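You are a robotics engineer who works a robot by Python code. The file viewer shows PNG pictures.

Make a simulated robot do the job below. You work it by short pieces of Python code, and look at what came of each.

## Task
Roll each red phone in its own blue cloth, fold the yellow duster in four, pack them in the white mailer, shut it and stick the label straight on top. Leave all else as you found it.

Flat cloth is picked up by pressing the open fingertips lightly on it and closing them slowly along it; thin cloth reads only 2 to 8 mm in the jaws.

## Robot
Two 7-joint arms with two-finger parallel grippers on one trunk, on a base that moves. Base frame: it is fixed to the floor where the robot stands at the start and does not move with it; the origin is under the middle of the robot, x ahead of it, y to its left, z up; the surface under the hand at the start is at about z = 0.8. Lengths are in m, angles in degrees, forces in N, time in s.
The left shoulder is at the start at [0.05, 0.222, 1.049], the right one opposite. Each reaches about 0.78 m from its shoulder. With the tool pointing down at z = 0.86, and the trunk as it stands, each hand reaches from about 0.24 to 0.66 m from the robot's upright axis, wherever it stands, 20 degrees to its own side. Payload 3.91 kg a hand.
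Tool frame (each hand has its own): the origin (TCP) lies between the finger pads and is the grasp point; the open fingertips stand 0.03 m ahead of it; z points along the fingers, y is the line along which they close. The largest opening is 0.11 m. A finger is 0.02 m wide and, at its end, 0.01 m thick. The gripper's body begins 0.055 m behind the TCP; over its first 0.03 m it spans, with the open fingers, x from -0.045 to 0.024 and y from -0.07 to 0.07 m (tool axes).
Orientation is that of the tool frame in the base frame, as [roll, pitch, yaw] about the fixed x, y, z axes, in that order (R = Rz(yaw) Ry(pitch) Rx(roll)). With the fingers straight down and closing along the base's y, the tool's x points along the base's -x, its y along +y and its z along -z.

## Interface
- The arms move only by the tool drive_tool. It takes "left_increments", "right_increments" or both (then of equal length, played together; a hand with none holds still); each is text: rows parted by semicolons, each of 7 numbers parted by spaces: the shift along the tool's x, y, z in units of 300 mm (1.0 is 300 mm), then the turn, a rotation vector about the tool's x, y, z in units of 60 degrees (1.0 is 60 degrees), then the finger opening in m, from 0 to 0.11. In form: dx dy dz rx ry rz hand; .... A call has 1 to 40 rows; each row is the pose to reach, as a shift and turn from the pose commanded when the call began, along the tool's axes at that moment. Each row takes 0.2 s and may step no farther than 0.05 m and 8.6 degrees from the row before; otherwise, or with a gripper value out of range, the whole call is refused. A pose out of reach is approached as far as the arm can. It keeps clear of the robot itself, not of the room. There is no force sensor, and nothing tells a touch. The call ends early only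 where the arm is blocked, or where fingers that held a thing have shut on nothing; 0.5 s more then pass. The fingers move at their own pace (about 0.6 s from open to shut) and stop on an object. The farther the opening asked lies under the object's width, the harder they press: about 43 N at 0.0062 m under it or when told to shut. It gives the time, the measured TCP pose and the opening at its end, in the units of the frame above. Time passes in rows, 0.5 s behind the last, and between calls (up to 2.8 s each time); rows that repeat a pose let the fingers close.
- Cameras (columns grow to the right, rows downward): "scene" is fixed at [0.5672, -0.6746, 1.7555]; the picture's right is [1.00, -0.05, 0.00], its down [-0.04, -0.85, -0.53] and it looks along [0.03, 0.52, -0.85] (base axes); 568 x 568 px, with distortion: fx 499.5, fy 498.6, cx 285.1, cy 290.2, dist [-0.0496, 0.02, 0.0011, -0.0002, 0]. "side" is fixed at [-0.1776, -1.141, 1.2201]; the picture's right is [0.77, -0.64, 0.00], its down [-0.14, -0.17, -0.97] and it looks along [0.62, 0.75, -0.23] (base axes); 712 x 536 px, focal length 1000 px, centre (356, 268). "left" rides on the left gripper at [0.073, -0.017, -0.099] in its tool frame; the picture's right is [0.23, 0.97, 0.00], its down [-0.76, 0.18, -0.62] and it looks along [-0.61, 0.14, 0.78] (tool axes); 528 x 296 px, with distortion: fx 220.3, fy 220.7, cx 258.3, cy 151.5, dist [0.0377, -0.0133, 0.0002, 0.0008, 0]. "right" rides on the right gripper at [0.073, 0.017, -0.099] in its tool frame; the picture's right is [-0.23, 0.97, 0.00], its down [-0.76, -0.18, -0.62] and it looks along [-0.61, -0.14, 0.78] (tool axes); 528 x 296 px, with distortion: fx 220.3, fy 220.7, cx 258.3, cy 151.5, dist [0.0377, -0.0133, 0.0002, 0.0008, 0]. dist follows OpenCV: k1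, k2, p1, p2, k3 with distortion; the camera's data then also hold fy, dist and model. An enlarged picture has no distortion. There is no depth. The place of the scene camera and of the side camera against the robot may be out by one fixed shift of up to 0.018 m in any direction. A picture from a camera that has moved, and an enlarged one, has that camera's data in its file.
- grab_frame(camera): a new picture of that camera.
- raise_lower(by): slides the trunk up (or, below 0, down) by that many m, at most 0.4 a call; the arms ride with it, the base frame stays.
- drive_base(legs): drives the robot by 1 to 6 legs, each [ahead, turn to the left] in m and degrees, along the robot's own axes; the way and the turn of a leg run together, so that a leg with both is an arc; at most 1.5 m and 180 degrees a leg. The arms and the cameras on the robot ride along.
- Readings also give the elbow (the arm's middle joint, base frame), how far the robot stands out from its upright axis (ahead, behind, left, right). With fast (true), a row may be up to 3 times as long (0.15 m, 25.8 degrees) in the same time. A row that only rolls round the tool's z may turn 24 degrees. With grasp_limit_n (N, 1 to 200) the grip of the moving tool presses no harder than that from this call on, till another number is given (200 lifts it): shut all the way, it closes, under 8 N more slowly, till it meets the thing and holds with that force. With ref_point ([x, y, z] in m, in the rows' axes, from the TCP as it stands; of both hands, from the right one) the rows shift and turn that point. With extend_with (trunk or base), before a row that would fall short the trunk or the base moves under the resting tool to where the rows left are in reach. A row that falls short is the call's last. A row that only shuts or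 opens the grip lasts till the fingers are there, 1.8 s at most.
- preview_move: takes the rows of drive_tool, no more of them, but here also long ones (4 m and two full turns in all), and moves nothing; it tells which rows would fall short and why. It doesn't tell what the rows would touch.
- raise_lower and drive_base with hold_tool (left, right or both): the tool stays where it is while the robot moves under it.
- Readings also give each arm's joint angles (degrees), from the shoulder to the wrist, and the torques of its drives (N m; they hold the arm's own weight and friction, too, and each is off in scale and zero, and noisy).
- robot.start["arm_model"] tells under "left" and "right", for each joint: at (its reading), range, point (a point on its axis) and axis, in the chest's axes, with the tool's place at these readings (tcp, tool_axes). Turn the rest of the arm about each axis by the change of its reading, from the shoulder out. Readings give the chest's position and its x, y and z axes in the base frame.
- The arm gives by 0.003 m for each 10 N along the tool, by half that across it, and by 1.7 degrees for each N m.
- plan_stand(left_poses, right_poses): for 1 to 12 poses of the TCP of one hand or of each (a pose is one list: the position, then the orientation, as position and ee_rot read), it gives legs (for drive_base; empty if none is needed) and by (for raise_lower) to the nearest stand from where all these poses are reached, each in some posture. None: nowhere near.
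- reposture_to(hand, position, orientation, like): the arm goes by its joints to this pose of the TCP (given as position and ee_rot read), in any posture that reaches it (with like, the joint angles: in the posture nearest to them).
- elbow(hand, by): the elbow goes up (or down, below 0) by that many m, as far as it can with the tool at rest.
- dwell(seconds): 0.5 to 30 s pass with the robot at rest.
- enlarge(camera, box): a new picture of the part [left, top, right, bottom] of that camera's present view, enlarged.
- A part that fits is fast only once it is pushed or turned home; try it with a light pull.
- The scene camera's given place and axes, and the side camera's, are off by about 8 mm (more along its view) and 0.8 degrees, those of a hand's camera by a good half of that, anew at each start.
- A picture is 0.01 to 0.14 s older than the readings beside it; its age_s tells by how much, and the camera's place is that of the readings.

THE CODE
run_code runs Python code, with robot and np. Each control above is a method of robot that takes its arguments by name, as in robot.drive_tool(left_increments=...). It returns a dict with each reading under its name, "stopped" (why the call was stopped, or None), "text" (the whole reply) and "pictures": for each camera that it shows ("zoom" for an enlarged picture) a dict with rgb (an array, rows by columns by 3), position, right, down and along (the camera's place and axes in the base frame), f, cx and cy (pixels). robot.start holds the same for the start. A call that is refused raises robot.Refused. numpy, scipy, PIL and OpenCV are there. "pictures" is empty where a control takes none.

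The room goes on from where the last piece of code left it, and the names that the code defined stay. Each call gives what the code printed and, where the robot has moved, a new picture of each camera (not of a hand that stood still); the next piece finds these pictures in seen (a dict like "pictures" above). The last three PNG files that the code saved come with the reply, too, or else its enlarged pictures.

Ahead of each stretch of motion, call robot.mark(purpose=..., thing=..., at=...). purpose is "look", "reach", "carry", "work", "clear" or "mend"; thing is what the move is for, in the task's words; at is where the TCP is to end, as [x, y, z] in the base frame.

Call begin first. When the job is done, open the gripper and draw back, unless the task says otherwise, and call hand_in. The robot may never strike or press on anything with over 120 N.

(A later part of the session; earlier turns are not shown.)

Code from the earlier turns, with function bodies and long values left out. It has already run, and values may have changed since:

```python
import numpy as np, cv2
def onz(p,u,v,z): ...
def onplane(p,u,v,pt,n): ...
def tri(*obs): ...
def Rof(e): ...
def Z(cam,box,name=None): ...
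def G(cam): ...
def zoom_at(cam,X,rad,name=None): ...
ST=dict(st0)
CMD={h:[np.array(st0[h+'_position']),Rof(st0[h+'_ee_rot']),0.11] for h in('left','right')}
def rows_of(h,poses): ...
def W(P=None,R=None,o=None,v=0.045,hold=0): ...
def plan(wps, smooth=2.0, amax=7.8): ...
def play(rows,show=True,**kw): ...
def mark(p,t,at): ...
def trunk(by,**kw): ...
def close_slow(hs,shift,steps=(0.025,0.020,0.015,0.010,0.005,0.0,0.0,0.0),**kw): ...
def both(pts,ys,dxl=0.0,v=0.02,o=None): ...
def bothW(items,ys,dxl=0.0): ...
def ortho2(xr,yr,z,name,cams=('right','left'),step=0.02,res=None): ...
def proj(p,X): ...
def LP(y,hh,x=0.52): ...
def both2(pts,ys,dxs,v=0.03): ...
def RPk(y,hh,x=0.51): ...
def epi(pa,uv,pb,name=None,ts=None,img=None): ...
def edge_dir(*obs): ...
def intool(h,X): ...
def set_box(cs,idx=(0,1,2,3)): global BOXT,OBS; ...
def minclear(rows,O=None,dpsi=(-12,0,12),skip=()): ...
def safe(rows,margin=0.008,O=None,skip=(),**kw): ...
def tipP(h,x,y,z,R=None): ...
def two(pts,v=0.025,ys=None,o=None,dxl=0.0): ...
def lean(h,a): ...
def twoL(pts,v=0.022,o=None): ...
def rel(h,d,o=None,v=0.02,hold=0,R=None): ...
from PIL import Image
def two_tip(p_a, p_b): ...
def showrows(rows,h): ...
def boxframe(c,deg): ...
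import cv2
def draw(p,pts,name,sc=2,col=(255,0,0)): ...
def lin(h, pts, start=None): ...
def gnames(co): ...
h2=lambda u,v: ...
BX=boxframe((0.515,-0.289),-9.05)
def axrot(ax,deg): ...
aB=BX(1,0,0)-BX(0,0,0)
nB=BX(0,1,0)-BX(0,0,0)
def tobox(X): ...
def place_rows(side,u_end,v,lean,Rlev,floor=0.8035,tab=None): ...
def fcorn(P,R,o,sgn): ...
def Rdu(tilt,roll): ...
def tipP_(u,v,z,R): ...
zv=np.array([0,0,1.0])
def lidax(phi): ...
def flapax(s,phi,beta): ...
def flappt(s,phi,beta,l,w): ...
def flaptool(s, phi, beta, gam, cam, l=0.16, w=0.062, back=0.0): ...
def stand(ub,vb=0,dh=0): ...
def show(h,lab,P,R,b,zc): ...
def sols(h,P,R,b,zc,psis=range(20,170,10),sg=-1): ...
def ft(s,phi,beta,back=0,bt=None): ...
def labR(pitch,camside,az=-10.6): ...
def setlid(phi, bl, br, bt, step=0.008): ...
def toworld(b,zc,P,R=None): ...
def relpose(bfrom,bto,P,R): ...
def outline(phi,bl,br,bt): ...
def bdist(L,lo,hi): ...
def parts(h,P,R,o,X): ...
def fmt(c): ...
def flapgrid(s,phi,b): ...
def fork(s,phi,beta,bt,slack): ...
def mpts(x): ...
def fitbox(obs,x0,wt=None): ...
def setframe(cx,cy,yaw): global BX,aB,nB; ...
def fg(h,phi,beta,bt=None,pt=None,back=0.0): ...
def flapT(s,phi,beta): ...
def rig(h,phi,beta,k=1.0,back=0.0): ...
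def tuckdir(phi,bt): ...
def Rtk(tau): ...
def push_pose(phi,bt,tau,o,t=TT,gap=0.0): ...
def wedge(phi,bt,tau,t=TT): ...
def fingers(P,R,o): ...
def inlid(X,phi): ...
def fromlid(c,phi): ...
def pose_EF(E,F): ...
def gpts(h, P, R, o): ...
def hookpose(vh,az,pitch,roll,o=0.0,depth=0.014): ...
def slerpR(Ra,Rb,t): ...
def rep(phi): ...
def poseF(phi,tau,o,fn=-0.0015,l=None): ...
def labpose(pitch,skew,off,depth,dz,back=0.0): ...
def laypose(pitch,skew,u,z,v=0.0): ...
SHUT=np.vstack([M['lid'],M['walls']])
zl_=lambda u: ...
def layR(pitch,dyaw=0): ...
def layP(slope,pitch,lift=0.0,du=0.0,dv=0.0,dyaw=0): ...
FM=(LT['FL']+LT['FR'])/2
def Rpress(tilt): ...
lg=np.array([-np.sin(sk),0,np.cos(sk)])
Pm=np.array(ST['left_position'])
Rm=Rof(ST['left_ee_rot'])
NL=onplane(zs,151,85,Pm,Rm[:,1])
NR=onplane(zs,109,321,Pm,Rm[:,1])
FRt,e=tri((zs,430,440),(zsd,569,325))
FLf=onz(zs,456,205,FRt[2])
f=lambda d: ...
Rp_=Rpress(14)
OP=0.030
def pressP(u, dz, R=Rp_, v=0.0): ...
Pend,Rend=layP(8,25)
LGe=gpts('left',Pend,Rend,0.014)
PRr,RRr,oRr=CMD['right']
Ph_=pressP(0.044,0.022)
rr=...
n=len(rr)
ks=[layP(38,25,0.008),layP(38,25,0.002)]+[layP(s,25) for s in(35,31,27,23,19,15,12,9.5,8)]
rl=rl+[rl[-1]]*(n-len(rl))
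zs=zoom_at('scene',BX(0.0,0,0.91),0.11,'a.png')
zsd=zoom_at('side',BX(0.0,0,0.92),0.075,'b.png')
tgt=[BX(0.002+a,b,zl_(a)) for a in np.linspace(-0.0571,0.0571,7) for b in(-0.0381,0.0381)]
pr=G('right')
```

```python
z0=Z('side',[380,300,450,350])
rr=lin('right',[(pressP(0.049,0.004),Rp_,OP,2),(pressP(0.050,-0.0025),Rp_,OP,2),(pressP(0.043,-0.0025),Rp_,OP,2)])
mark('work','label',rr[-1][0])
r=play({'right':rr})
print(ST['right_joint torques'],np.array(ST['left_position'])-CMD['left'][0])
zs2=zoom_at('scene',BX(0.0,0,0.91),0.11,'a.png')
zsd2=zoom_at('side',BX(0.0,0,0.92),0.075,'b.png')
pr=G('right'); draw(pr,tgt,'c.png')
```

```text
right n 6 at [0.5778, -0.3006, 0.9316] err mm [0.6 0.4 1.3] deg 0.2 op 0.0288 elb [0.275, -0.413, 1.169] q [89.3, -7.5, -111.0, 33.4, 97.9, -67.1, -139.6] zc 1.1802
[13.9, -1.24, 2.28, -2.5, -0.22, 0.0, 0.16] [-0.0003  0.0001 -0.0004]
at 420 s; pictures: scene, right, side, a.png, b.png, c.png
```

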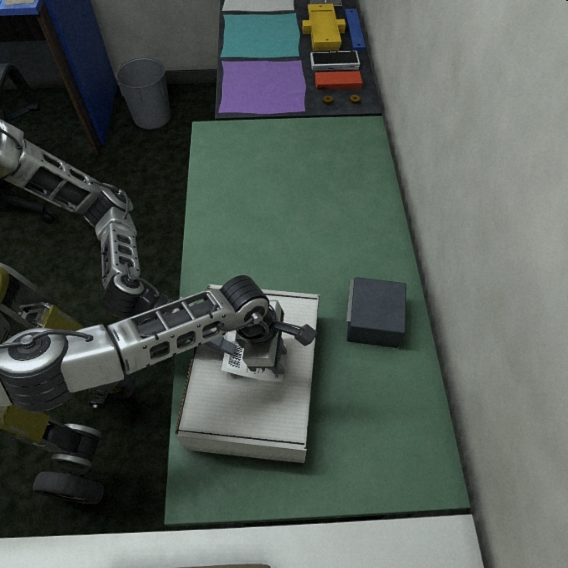

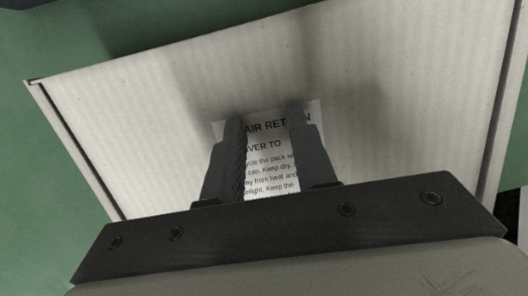

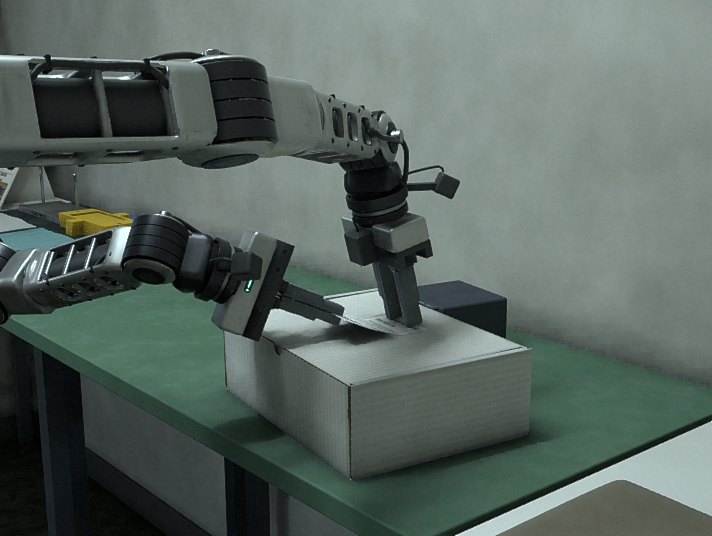

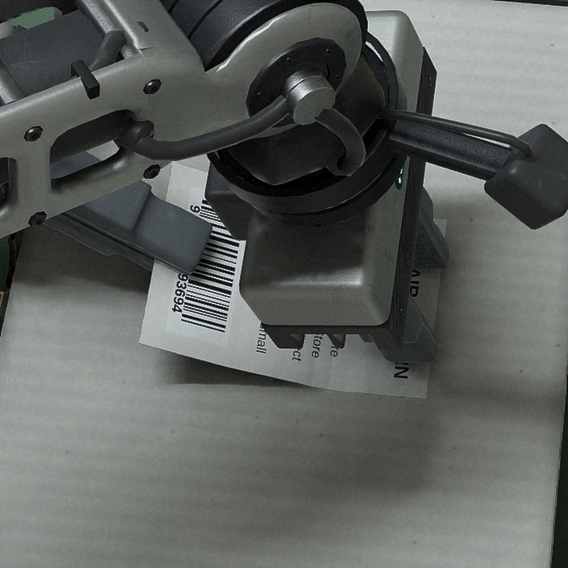

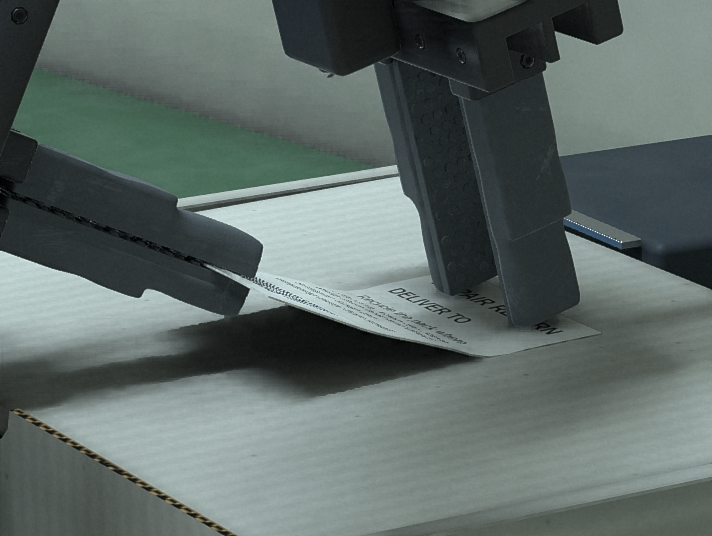

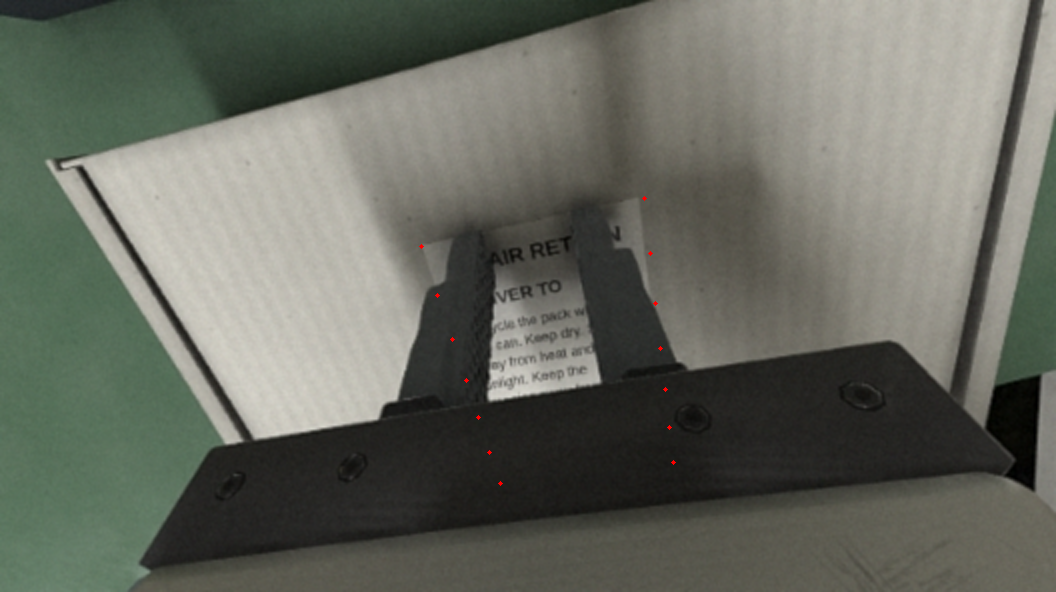

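```python
zf2=zoom_at('side',BX(-0.10,-0.14,0.90),0.04,'a.png')
zb2=zoom_at('side',BX(-0.01,-0.02,0.88),0.16,'b.png')
print('far right corner before',tri((zs,431,398),(zsd,606,331)),tobox(tri((zs,431,398),(zsd,606,331))[0]).round(4))
print('after',tobox(tri((zs2,427,399),(zsd2,601,335))[0]).round(4),'hinge2',tobox(tri((zs2,325,390),(zsd2,484,358))[0]).round(4))
Pm=np.array(ST['right_position']); Rm=Rof(ST['right_ee_rot']); print('finger edge',tobox(Pm+Rm@np.array([-0.008,0,0.03])).round(4))
zl=Z('left',[150,0,520,208],'c.png')
```

```text
far right corner before (array([ 0.5876, -0.3398,  0.9021]), [0.0003, 0.0003]) [ 0.0596 -0.0367  0.9021]
after [ 0.058  -0.0368  0.9012] hinge2 [ 0.0186 -0.0372  0.9007]
finger edge [0.0436 0.0005 0.9006]
at 420 s; pictures: a.png, b.png, c.png
```

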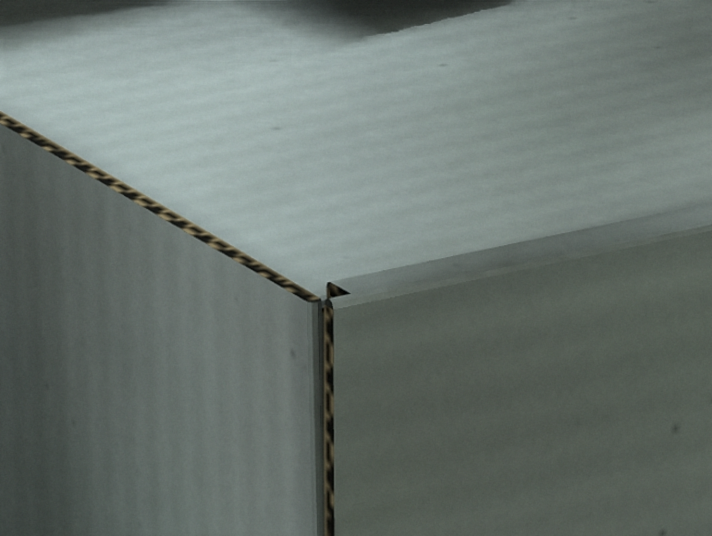

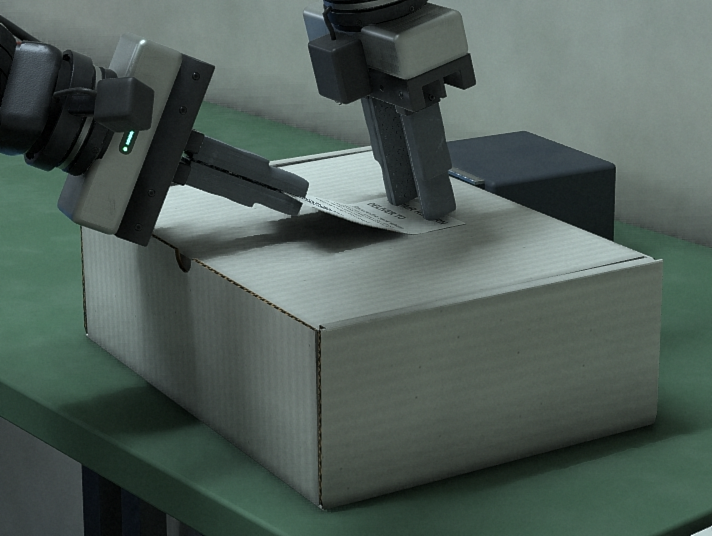

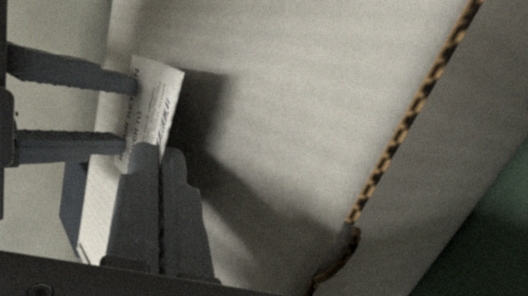

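```python
PL,RL2,_=CMD['left']; dL=RL2@lg
PRr=CMD['right'][0]
Pout=PL-0.040*dL
rl=lin('left',[(PL,None,0.016,1),(PL,None,0.016,1),(PL-0.012*dL,None,0.016,1),(Pout,None,0.016,2)])
rr=lin('right',[(PRr-0.0035*zv,None,None,2),(PRr-0.0035*zv,None,None,3)])
Pfin=BX(-0.11,0.23,1.0)
rl2=plan({'left':[W(Pout+0.025*zv+0.03*nB-0.008*aB,RL2,0.02,0.02),W(Pfin,RL2,0.04,0.04)]})
print(robot.preview_move(left_increments=rows_of('left',rl+lin('left',[(Pout+0.025*zv+0.03*nB-0.008*aB,None,0.02,2),(Pfin,None,0.04,5)],start=rl[-1])))['text'][:300])
mark('clear','label',Pout)
r=play({'left':rl,'right':rr})
print(ST['right_joint torques'])
zs2=zoom_at('scene',BX(0.0,0,0.91),0.11,'a.png')
zsd2=zoom_at('side',BX(0.0,0,0.92),0.075,'b.png')
zl=Z('left',[150,0,520,208],'c.png')
```

```text
every row is in reach
left n 5 at [0.4386, -0.2702, 0.9498] err mm [-0.9 -0.2 -0.6] deg 0.2 op 0.0164 elb [0.214, 0.058, 0.93] q [28.6, 16.0, -58.0, 114.2, -17.8, -72.9, 149.4] zc 1.1802
right n 5 at [0.5774, -0.3005, 0.9303] err mm [0.2 0.5 3.5] deg 0.1 op 0.0286 elb [0.275, -0.412, 1.168] q [89.0, -7.7, -111.0, 32.8, 98.0, -67.1, -139.9] zc 1.1802
[12.5, -0.8, 1.69, -2.55, -0.24, 0.3, 0.19]
at 422 s; pictures: scene, left, side, a.png, b.png, c.png
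```

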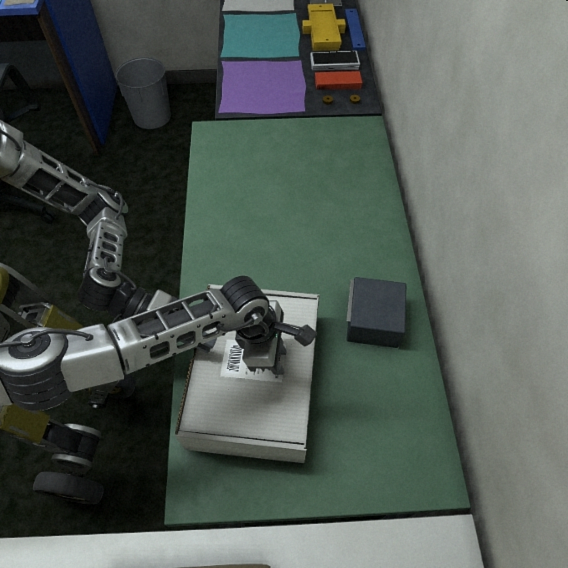

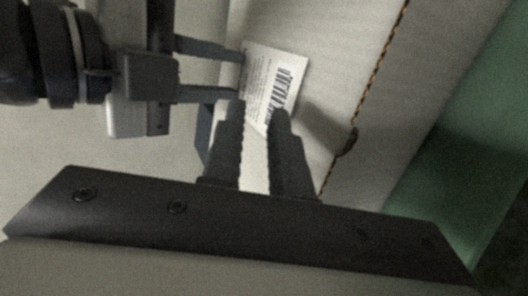

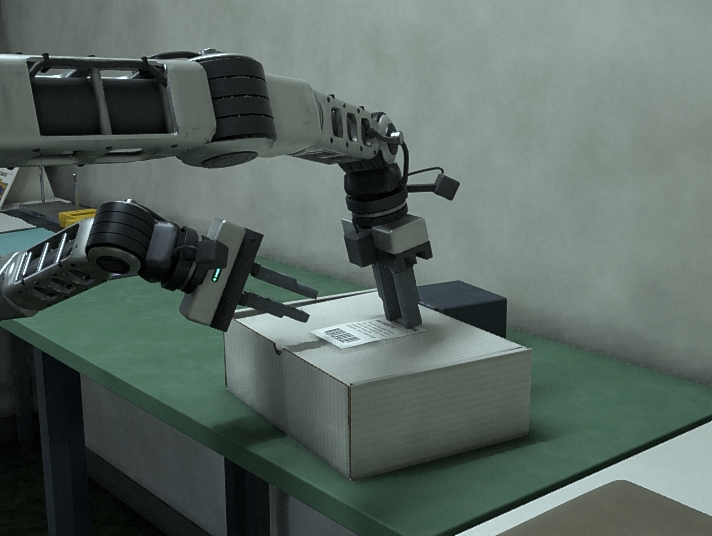

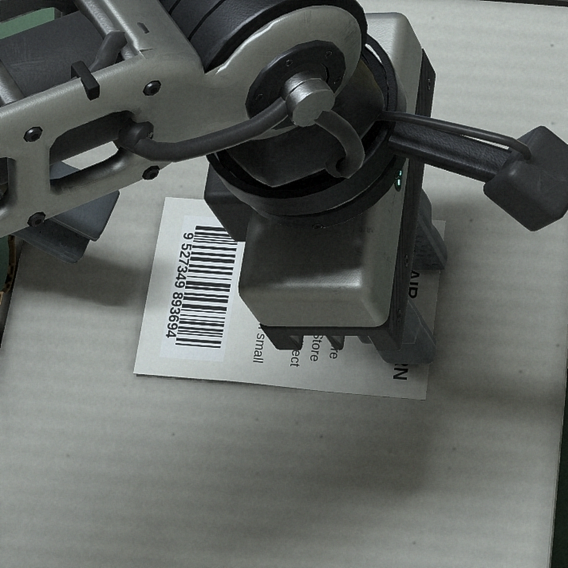

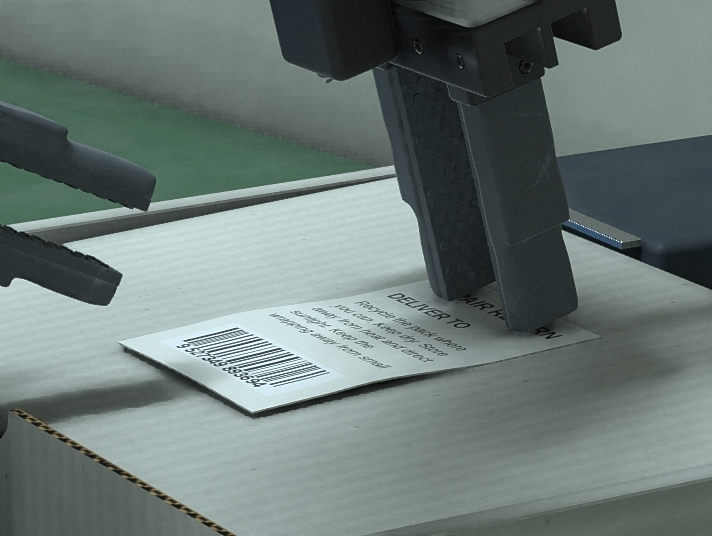

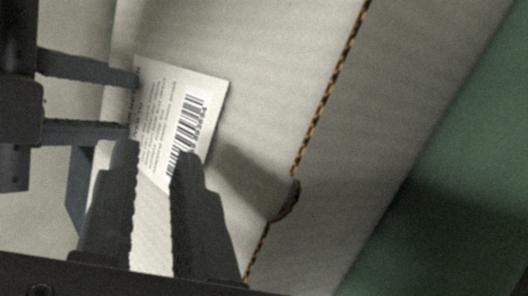

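```python
zs_=lambda u: 0.8993+0.054*(u-0.0436)
def pp(u,dz): return BX(u,0.0005,zs_(u)+dz)-Rp_@np.array([-0.008,0,0.03])
rl=lin('left',[(Pout+0.012*zv+0.012*nB-0.006*aB,None,0.02,1),(Pout+0.028*zv+0.045*nB-0.010*aB,None,0.024,1),(Pfin-0.02*nB,None,0.04,4),(Pfin,None,0.04,1)])
rr=lin('right',[(pp(0.042,0.004),None,None,1),(pp(0.022,0.009),None,None,1),(pp(0.002,0.006),None,None,1),(pp(0.0,0.0),None,None,1),(pp(0.0,-0.003),None,None,1),(pp(0.0,-0.003),None,None,2)])
rr2=lin('right',[(pp(-0.002,0.004),None,None,1),(pp(-0.02,0.008),None,None,1),(pp(-0.036,0.005),None,None,1),(pp(-0.038,0.0),None,None,1),(pp(-0.038,-0.003),None,None,1),(pp(-0.038,-0.003),None,None,1)],start=rr[-1])
print([round(1000*min(parts('right',*b,gpts('left',*a)).values())) for a,b in zip(rl,rr)],[round(1000*min(parts('right',*b,gpts('left',*rl[-1])).values())) for b in rr2])
print(robot.preview_move(left_increments=rows_of('left',rl+[rl[-1]]*len(rr2)),right_increments=rows_of('right',rr+rr2))['text'][:300])
mark('work','label',rr2[-1][0])
r=play({'left':rl,'right':rr})
print(ST['right_joint torques'])
e=np.array(ST['right_position'])-CMD['right'][0]
zsd2=zoom_at('side',BX(0.0,0,0.91),0.06,'a.png')
if not r['stopped'] and e[2]<0.005:
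    r=play({'right':rr2}); print(ST['right_joint torques'])
zsd3=zoom_at('side',BX(0.0,0,0.91),0.06,'b.png')
zb2=zoom_at('side',BX(-0.01,-0.02,0.88),0.16,'c.png')
```

```text
[39, 27, 32, 51, 86, 124, 143] [143, 142, 142, 142, 142, 142]
every row is in reach
left n 7 at [0.4587, -0.0513, 1.0006] err mm [-1.2 -0.7  0.6] deg 0.3 op 0.0404 elb [0.16, 0.263, 1.042] q [16.4, 62.1, -32.8, 134.9, 10.6, -53.9, 152.4] zc 1.1798
right n 7 at [0.5354, -0.2938, 0.9285] err mm [0.6 0.3 3.5] deg 0.2 op 0.0284 elb [0.272, -0.458, 1.192] q [93.9, 1.1, -113.6, 57.0, 94.6, -64.3, -124.6] zc 1.1798
[12.74, -1.03, 2.92, -2.69, -0.24, 0.24, 0.18]
right n 6 at [0.4975, -0.2883, 0.9269] err mm [0.3 0.1 4. ] deg 0.3 op 0.0284 elb [0.267, -0.478, 1.211] q [97.7, 4.9, -116.6, 71.2, 92.8, -62.0, -114.5] zc 1.1803
[11.74, -1.35, 3.78, -2.75, -0.11, 0.51, 0.15]
at 425 s; pictures: scene, right, left, side, a.png, b.png, c.png
```

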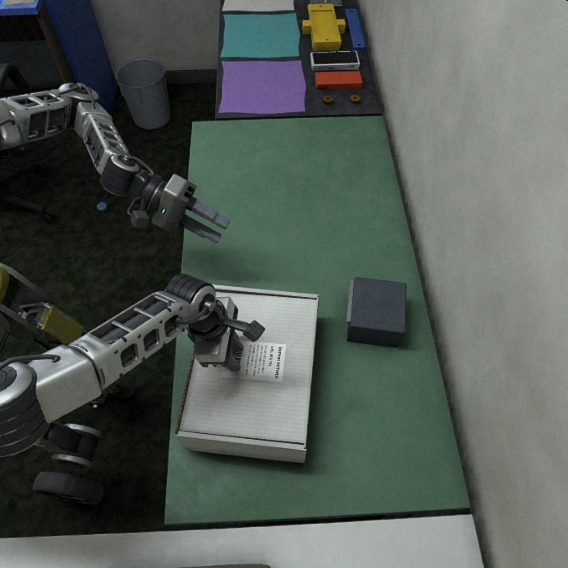

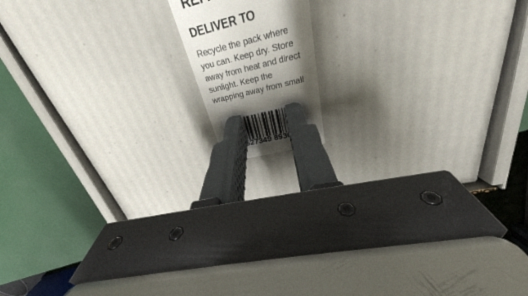

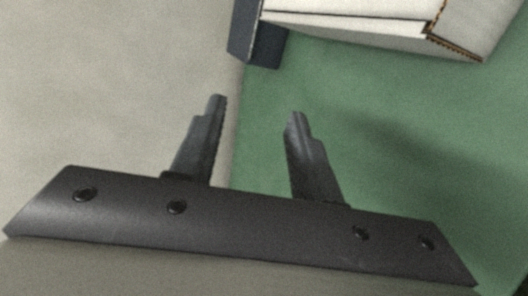

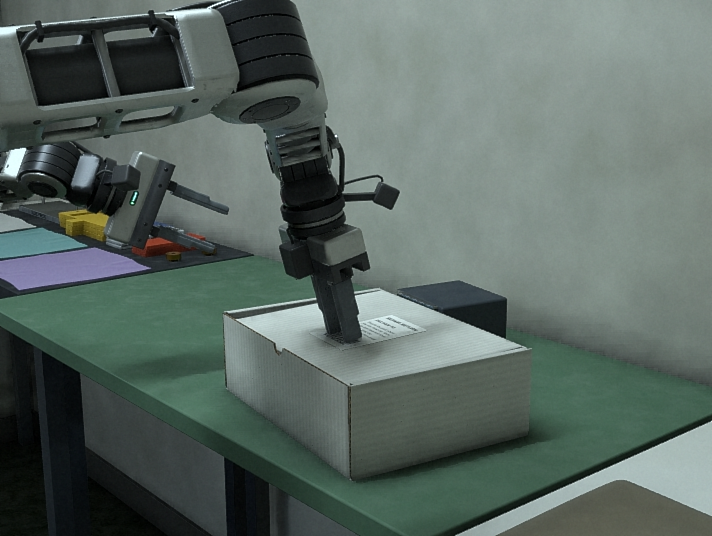

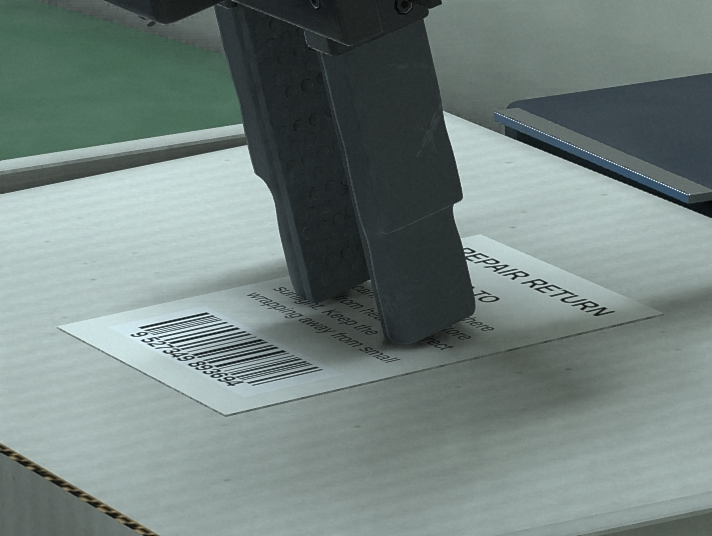

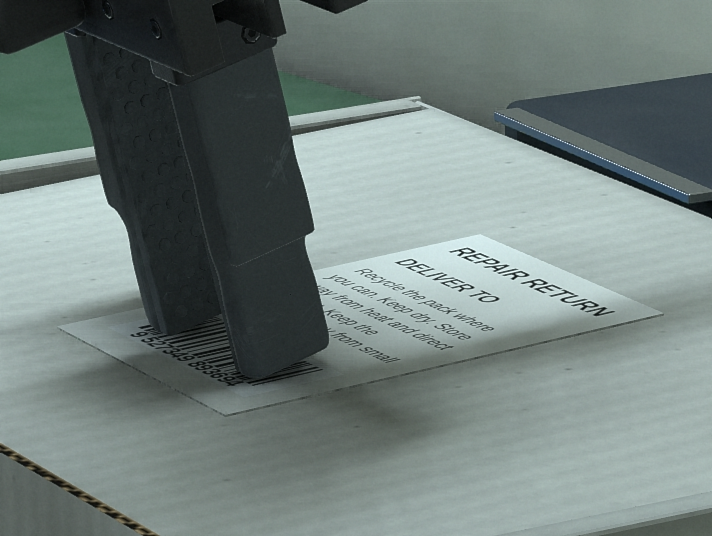

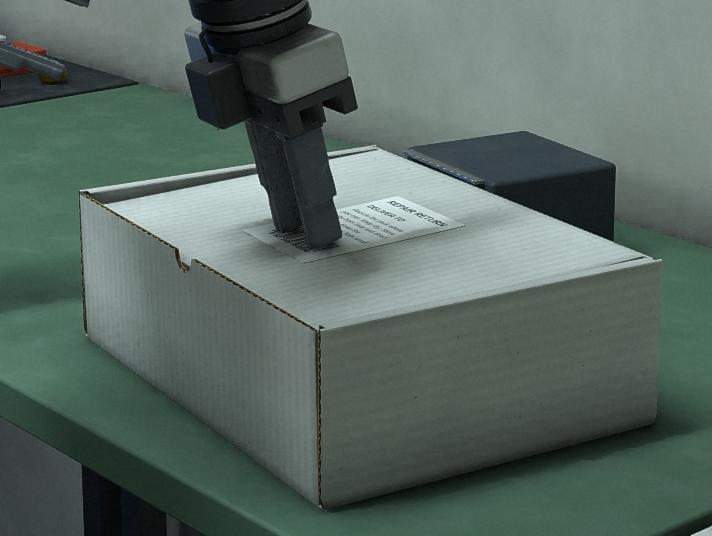

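```python
PRr=CMD['right'][0]; Pend_=BX(-0.14,-0.2,1.03)
rr=lin('right',[(PRr+0.012*zv,None,OP,1),(PRr+0.04*zv-0.005*aB-0.008*nB,None,0.04,1),(PRr+0.068*zv-0.02*aB-0.035*nB,None,0.055,1),(Pend_+0.015*nB+0.008*aB,None,0.085,4),(Pend_,None,0.09,1)])
print(robot.preview_move(right_increments=rows_of('right',rr))['text'][:300])
mark('clear','label',Pend_)
r=play({'right':rr})
zt=zoom_at('scene',BX(0,0,0.9),0.19,'a.png')
zsd3=zoom_at('side',BX(0.0,0,0.90),0.055,'b.png')
zb2=zoom_at('side',BX(-0.01,-0.02,0.88),0.16,'c.png')
```

```text
every row is in reach
right n 8 at [0.3657, -0.4705, 1.0303] err mm [-0.1  0.8  0.3] deg 0.1 op 0.0896 elb [0.119, -0.663, 1.272] q [119.3, 49.8, -118.7, 115.2, 92.0, -70.3, -119.2] zc 1.1799
at 427 s; pictures: scene, right, side, a.png, b.png, c.png
```

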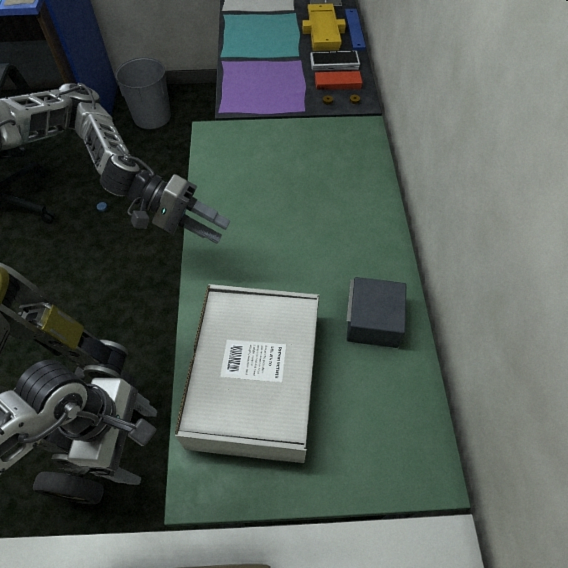

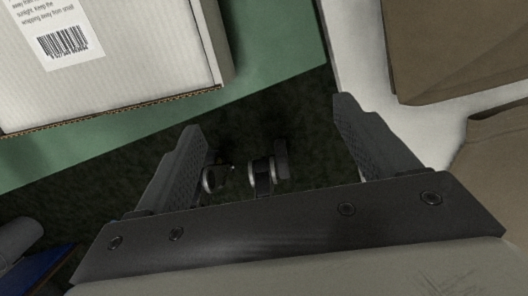

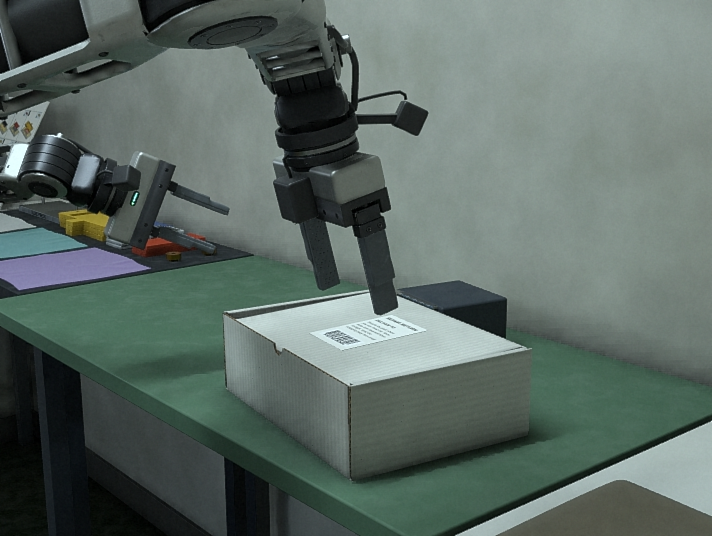

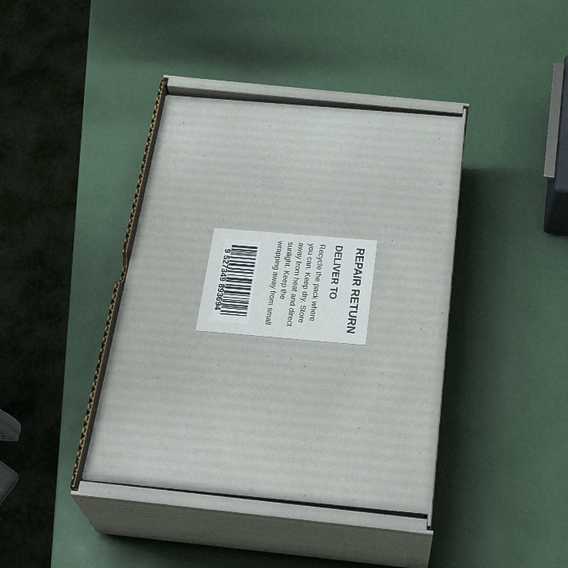

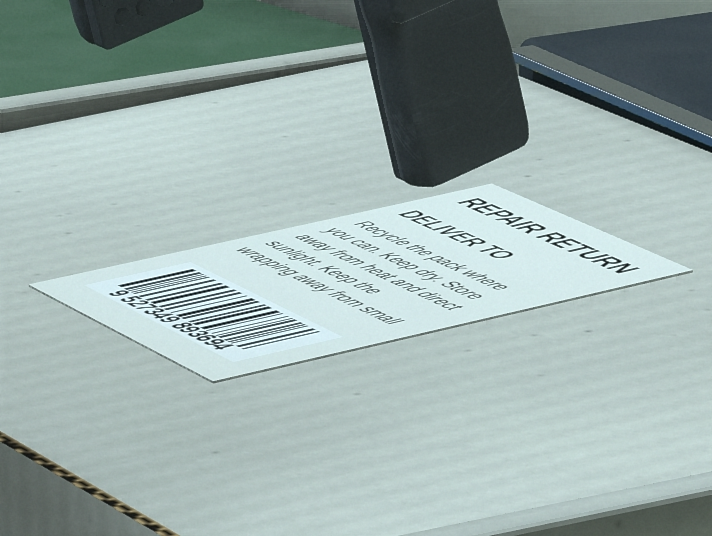

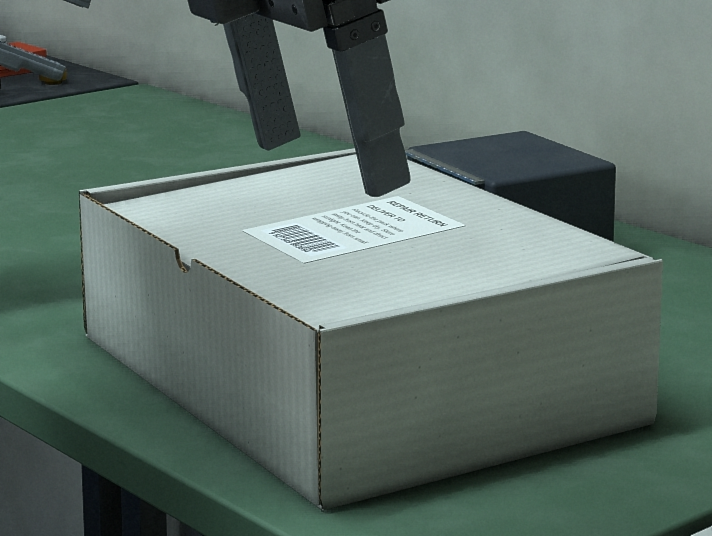

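```python
ZA=zt
r=robot.dwell(seconds=3)
zt=zoom_at('scene',BX(0,0,0.9),0.19)
print('change after waiting',np.abs(cv2.GaussianBlur(zt['rgb'],(7,7),2).astype(int)-cv2.GaussianBlur(ZA['rgb'],(7,7),2)).max())
C=[onz(zt,u,v,z) for u,v,z in((214,228,0.8945),(377,240,0.9005),(365,345,0.9005),(196,330,0.8945))]
Bc=[onz(zt,u,v,0.902) for u,v in((164,75),(468,104),(433,532),(71,491))]
az=lambda d:np.degrees(np.arctan2(d[1],d[0]))
print('label edges',az(C[1]-C[0]),az(C[2]-C[3]),az(C[0]-C[3])-90,az(C[1]-C[2])-90)
print('box edges',az(Bc[1]-Bc[0]),az(Bc[2]-Bc[3]),az(Bc[0]-Bc[3])-90,az(Bc[1]-Bc[2])-90)
print('centres',np.mean(C,0).round(4),np.mean(Bc,0).round(4),'box moved',np.hypot(*(np.mean(Bc,0)[:2]-[0.5254,-0.2498])))
s0=robot.start['pictures']; 
Image.fromarray(np.hstack([s0['scene']['rgb'],G('scene')['rgb']])).save('a.png')
Image.fromarray(np.vstack([s0['side']['rgb'],G('side')['rgb']])).save('b.png')
zoom_at('side',BX(0.0,0,0.90),0.055,'c.png');
```

```text
change after waiting 12
label edges -8.55274224722249 -8.996475959923488 -8.099589086660458 -8.469013263602932
box edges -8.870582335668773 -8.840691602402853 -8.691013753765617 -8.522620696122146
centres [ 0.5348 -0.2936  0.8975] [ 0.5337 -0.2937  0.902 ] box moved 0.044721199675742944
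at 430 s; pictures: scene, side, a.png, b.png, c.png
```

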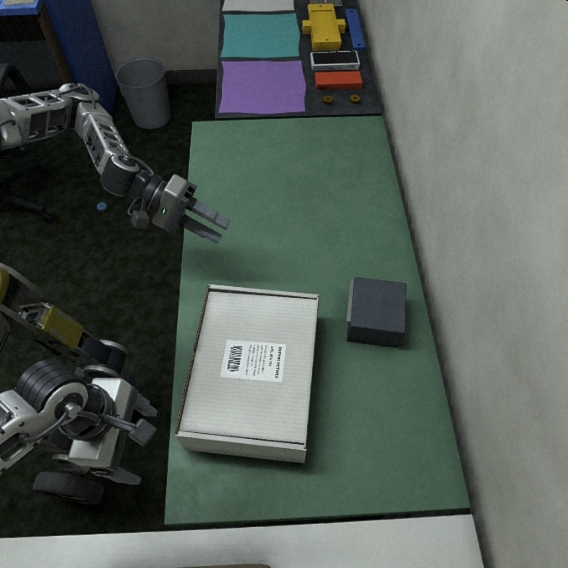

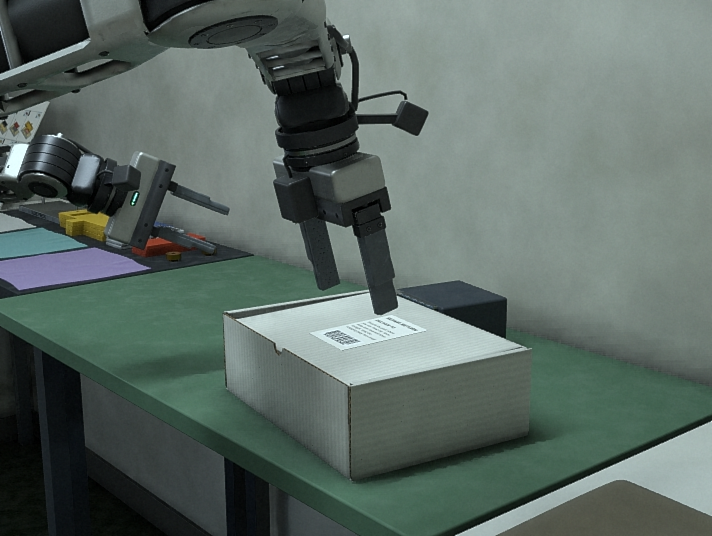

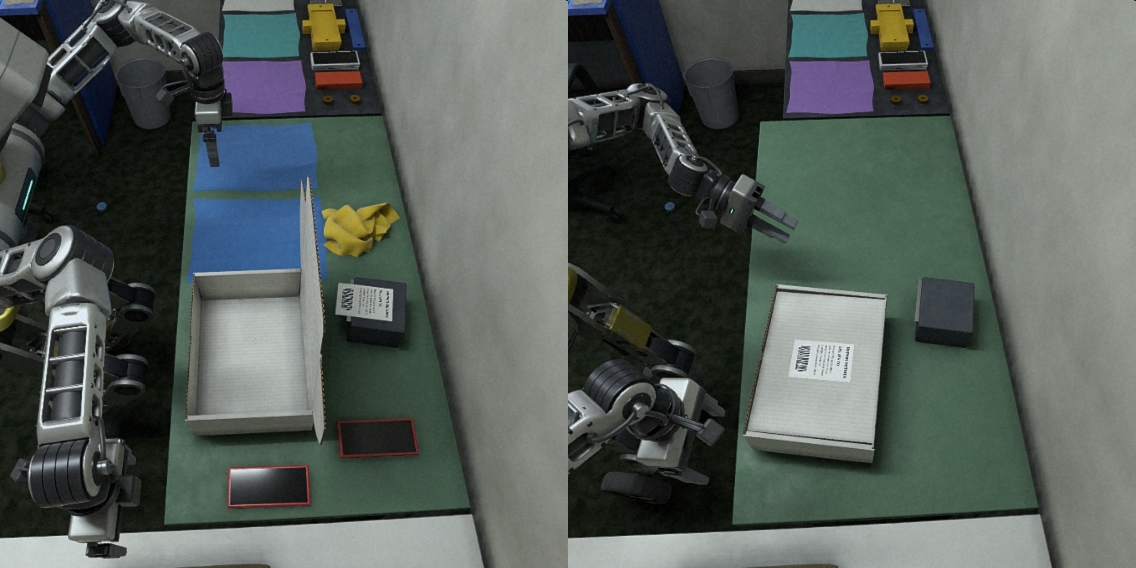

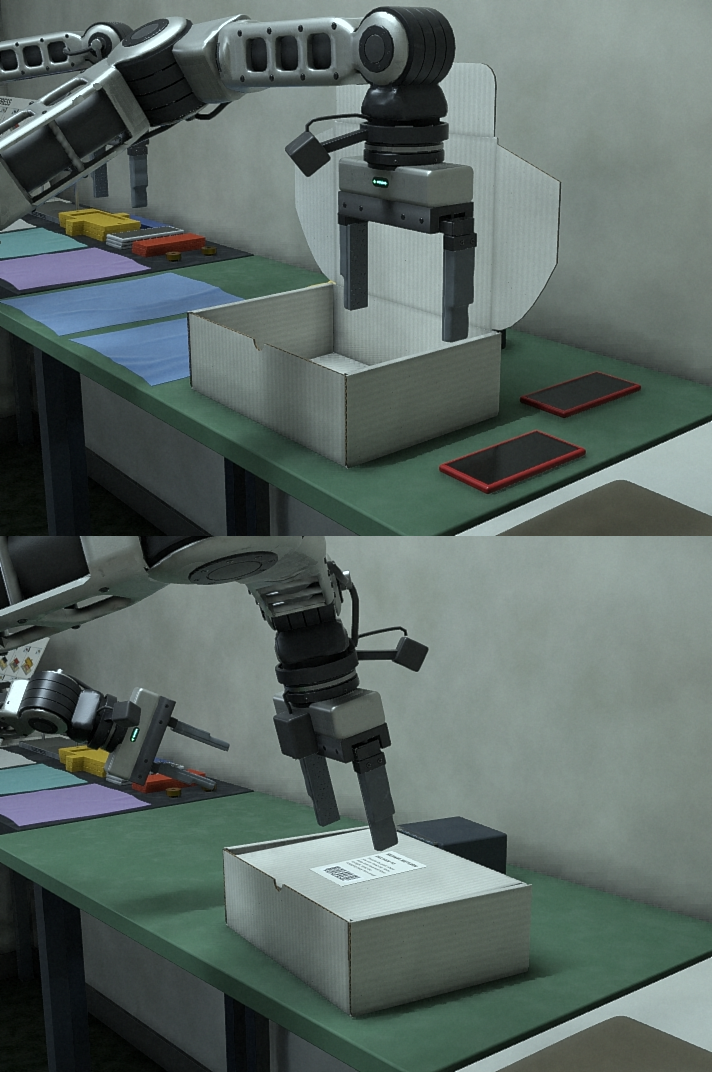

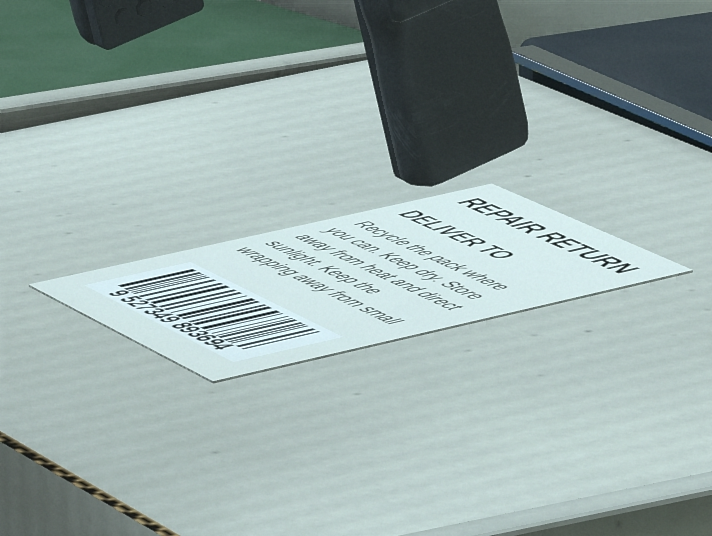

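Request:
hand_in()

```text
Handed in.
```

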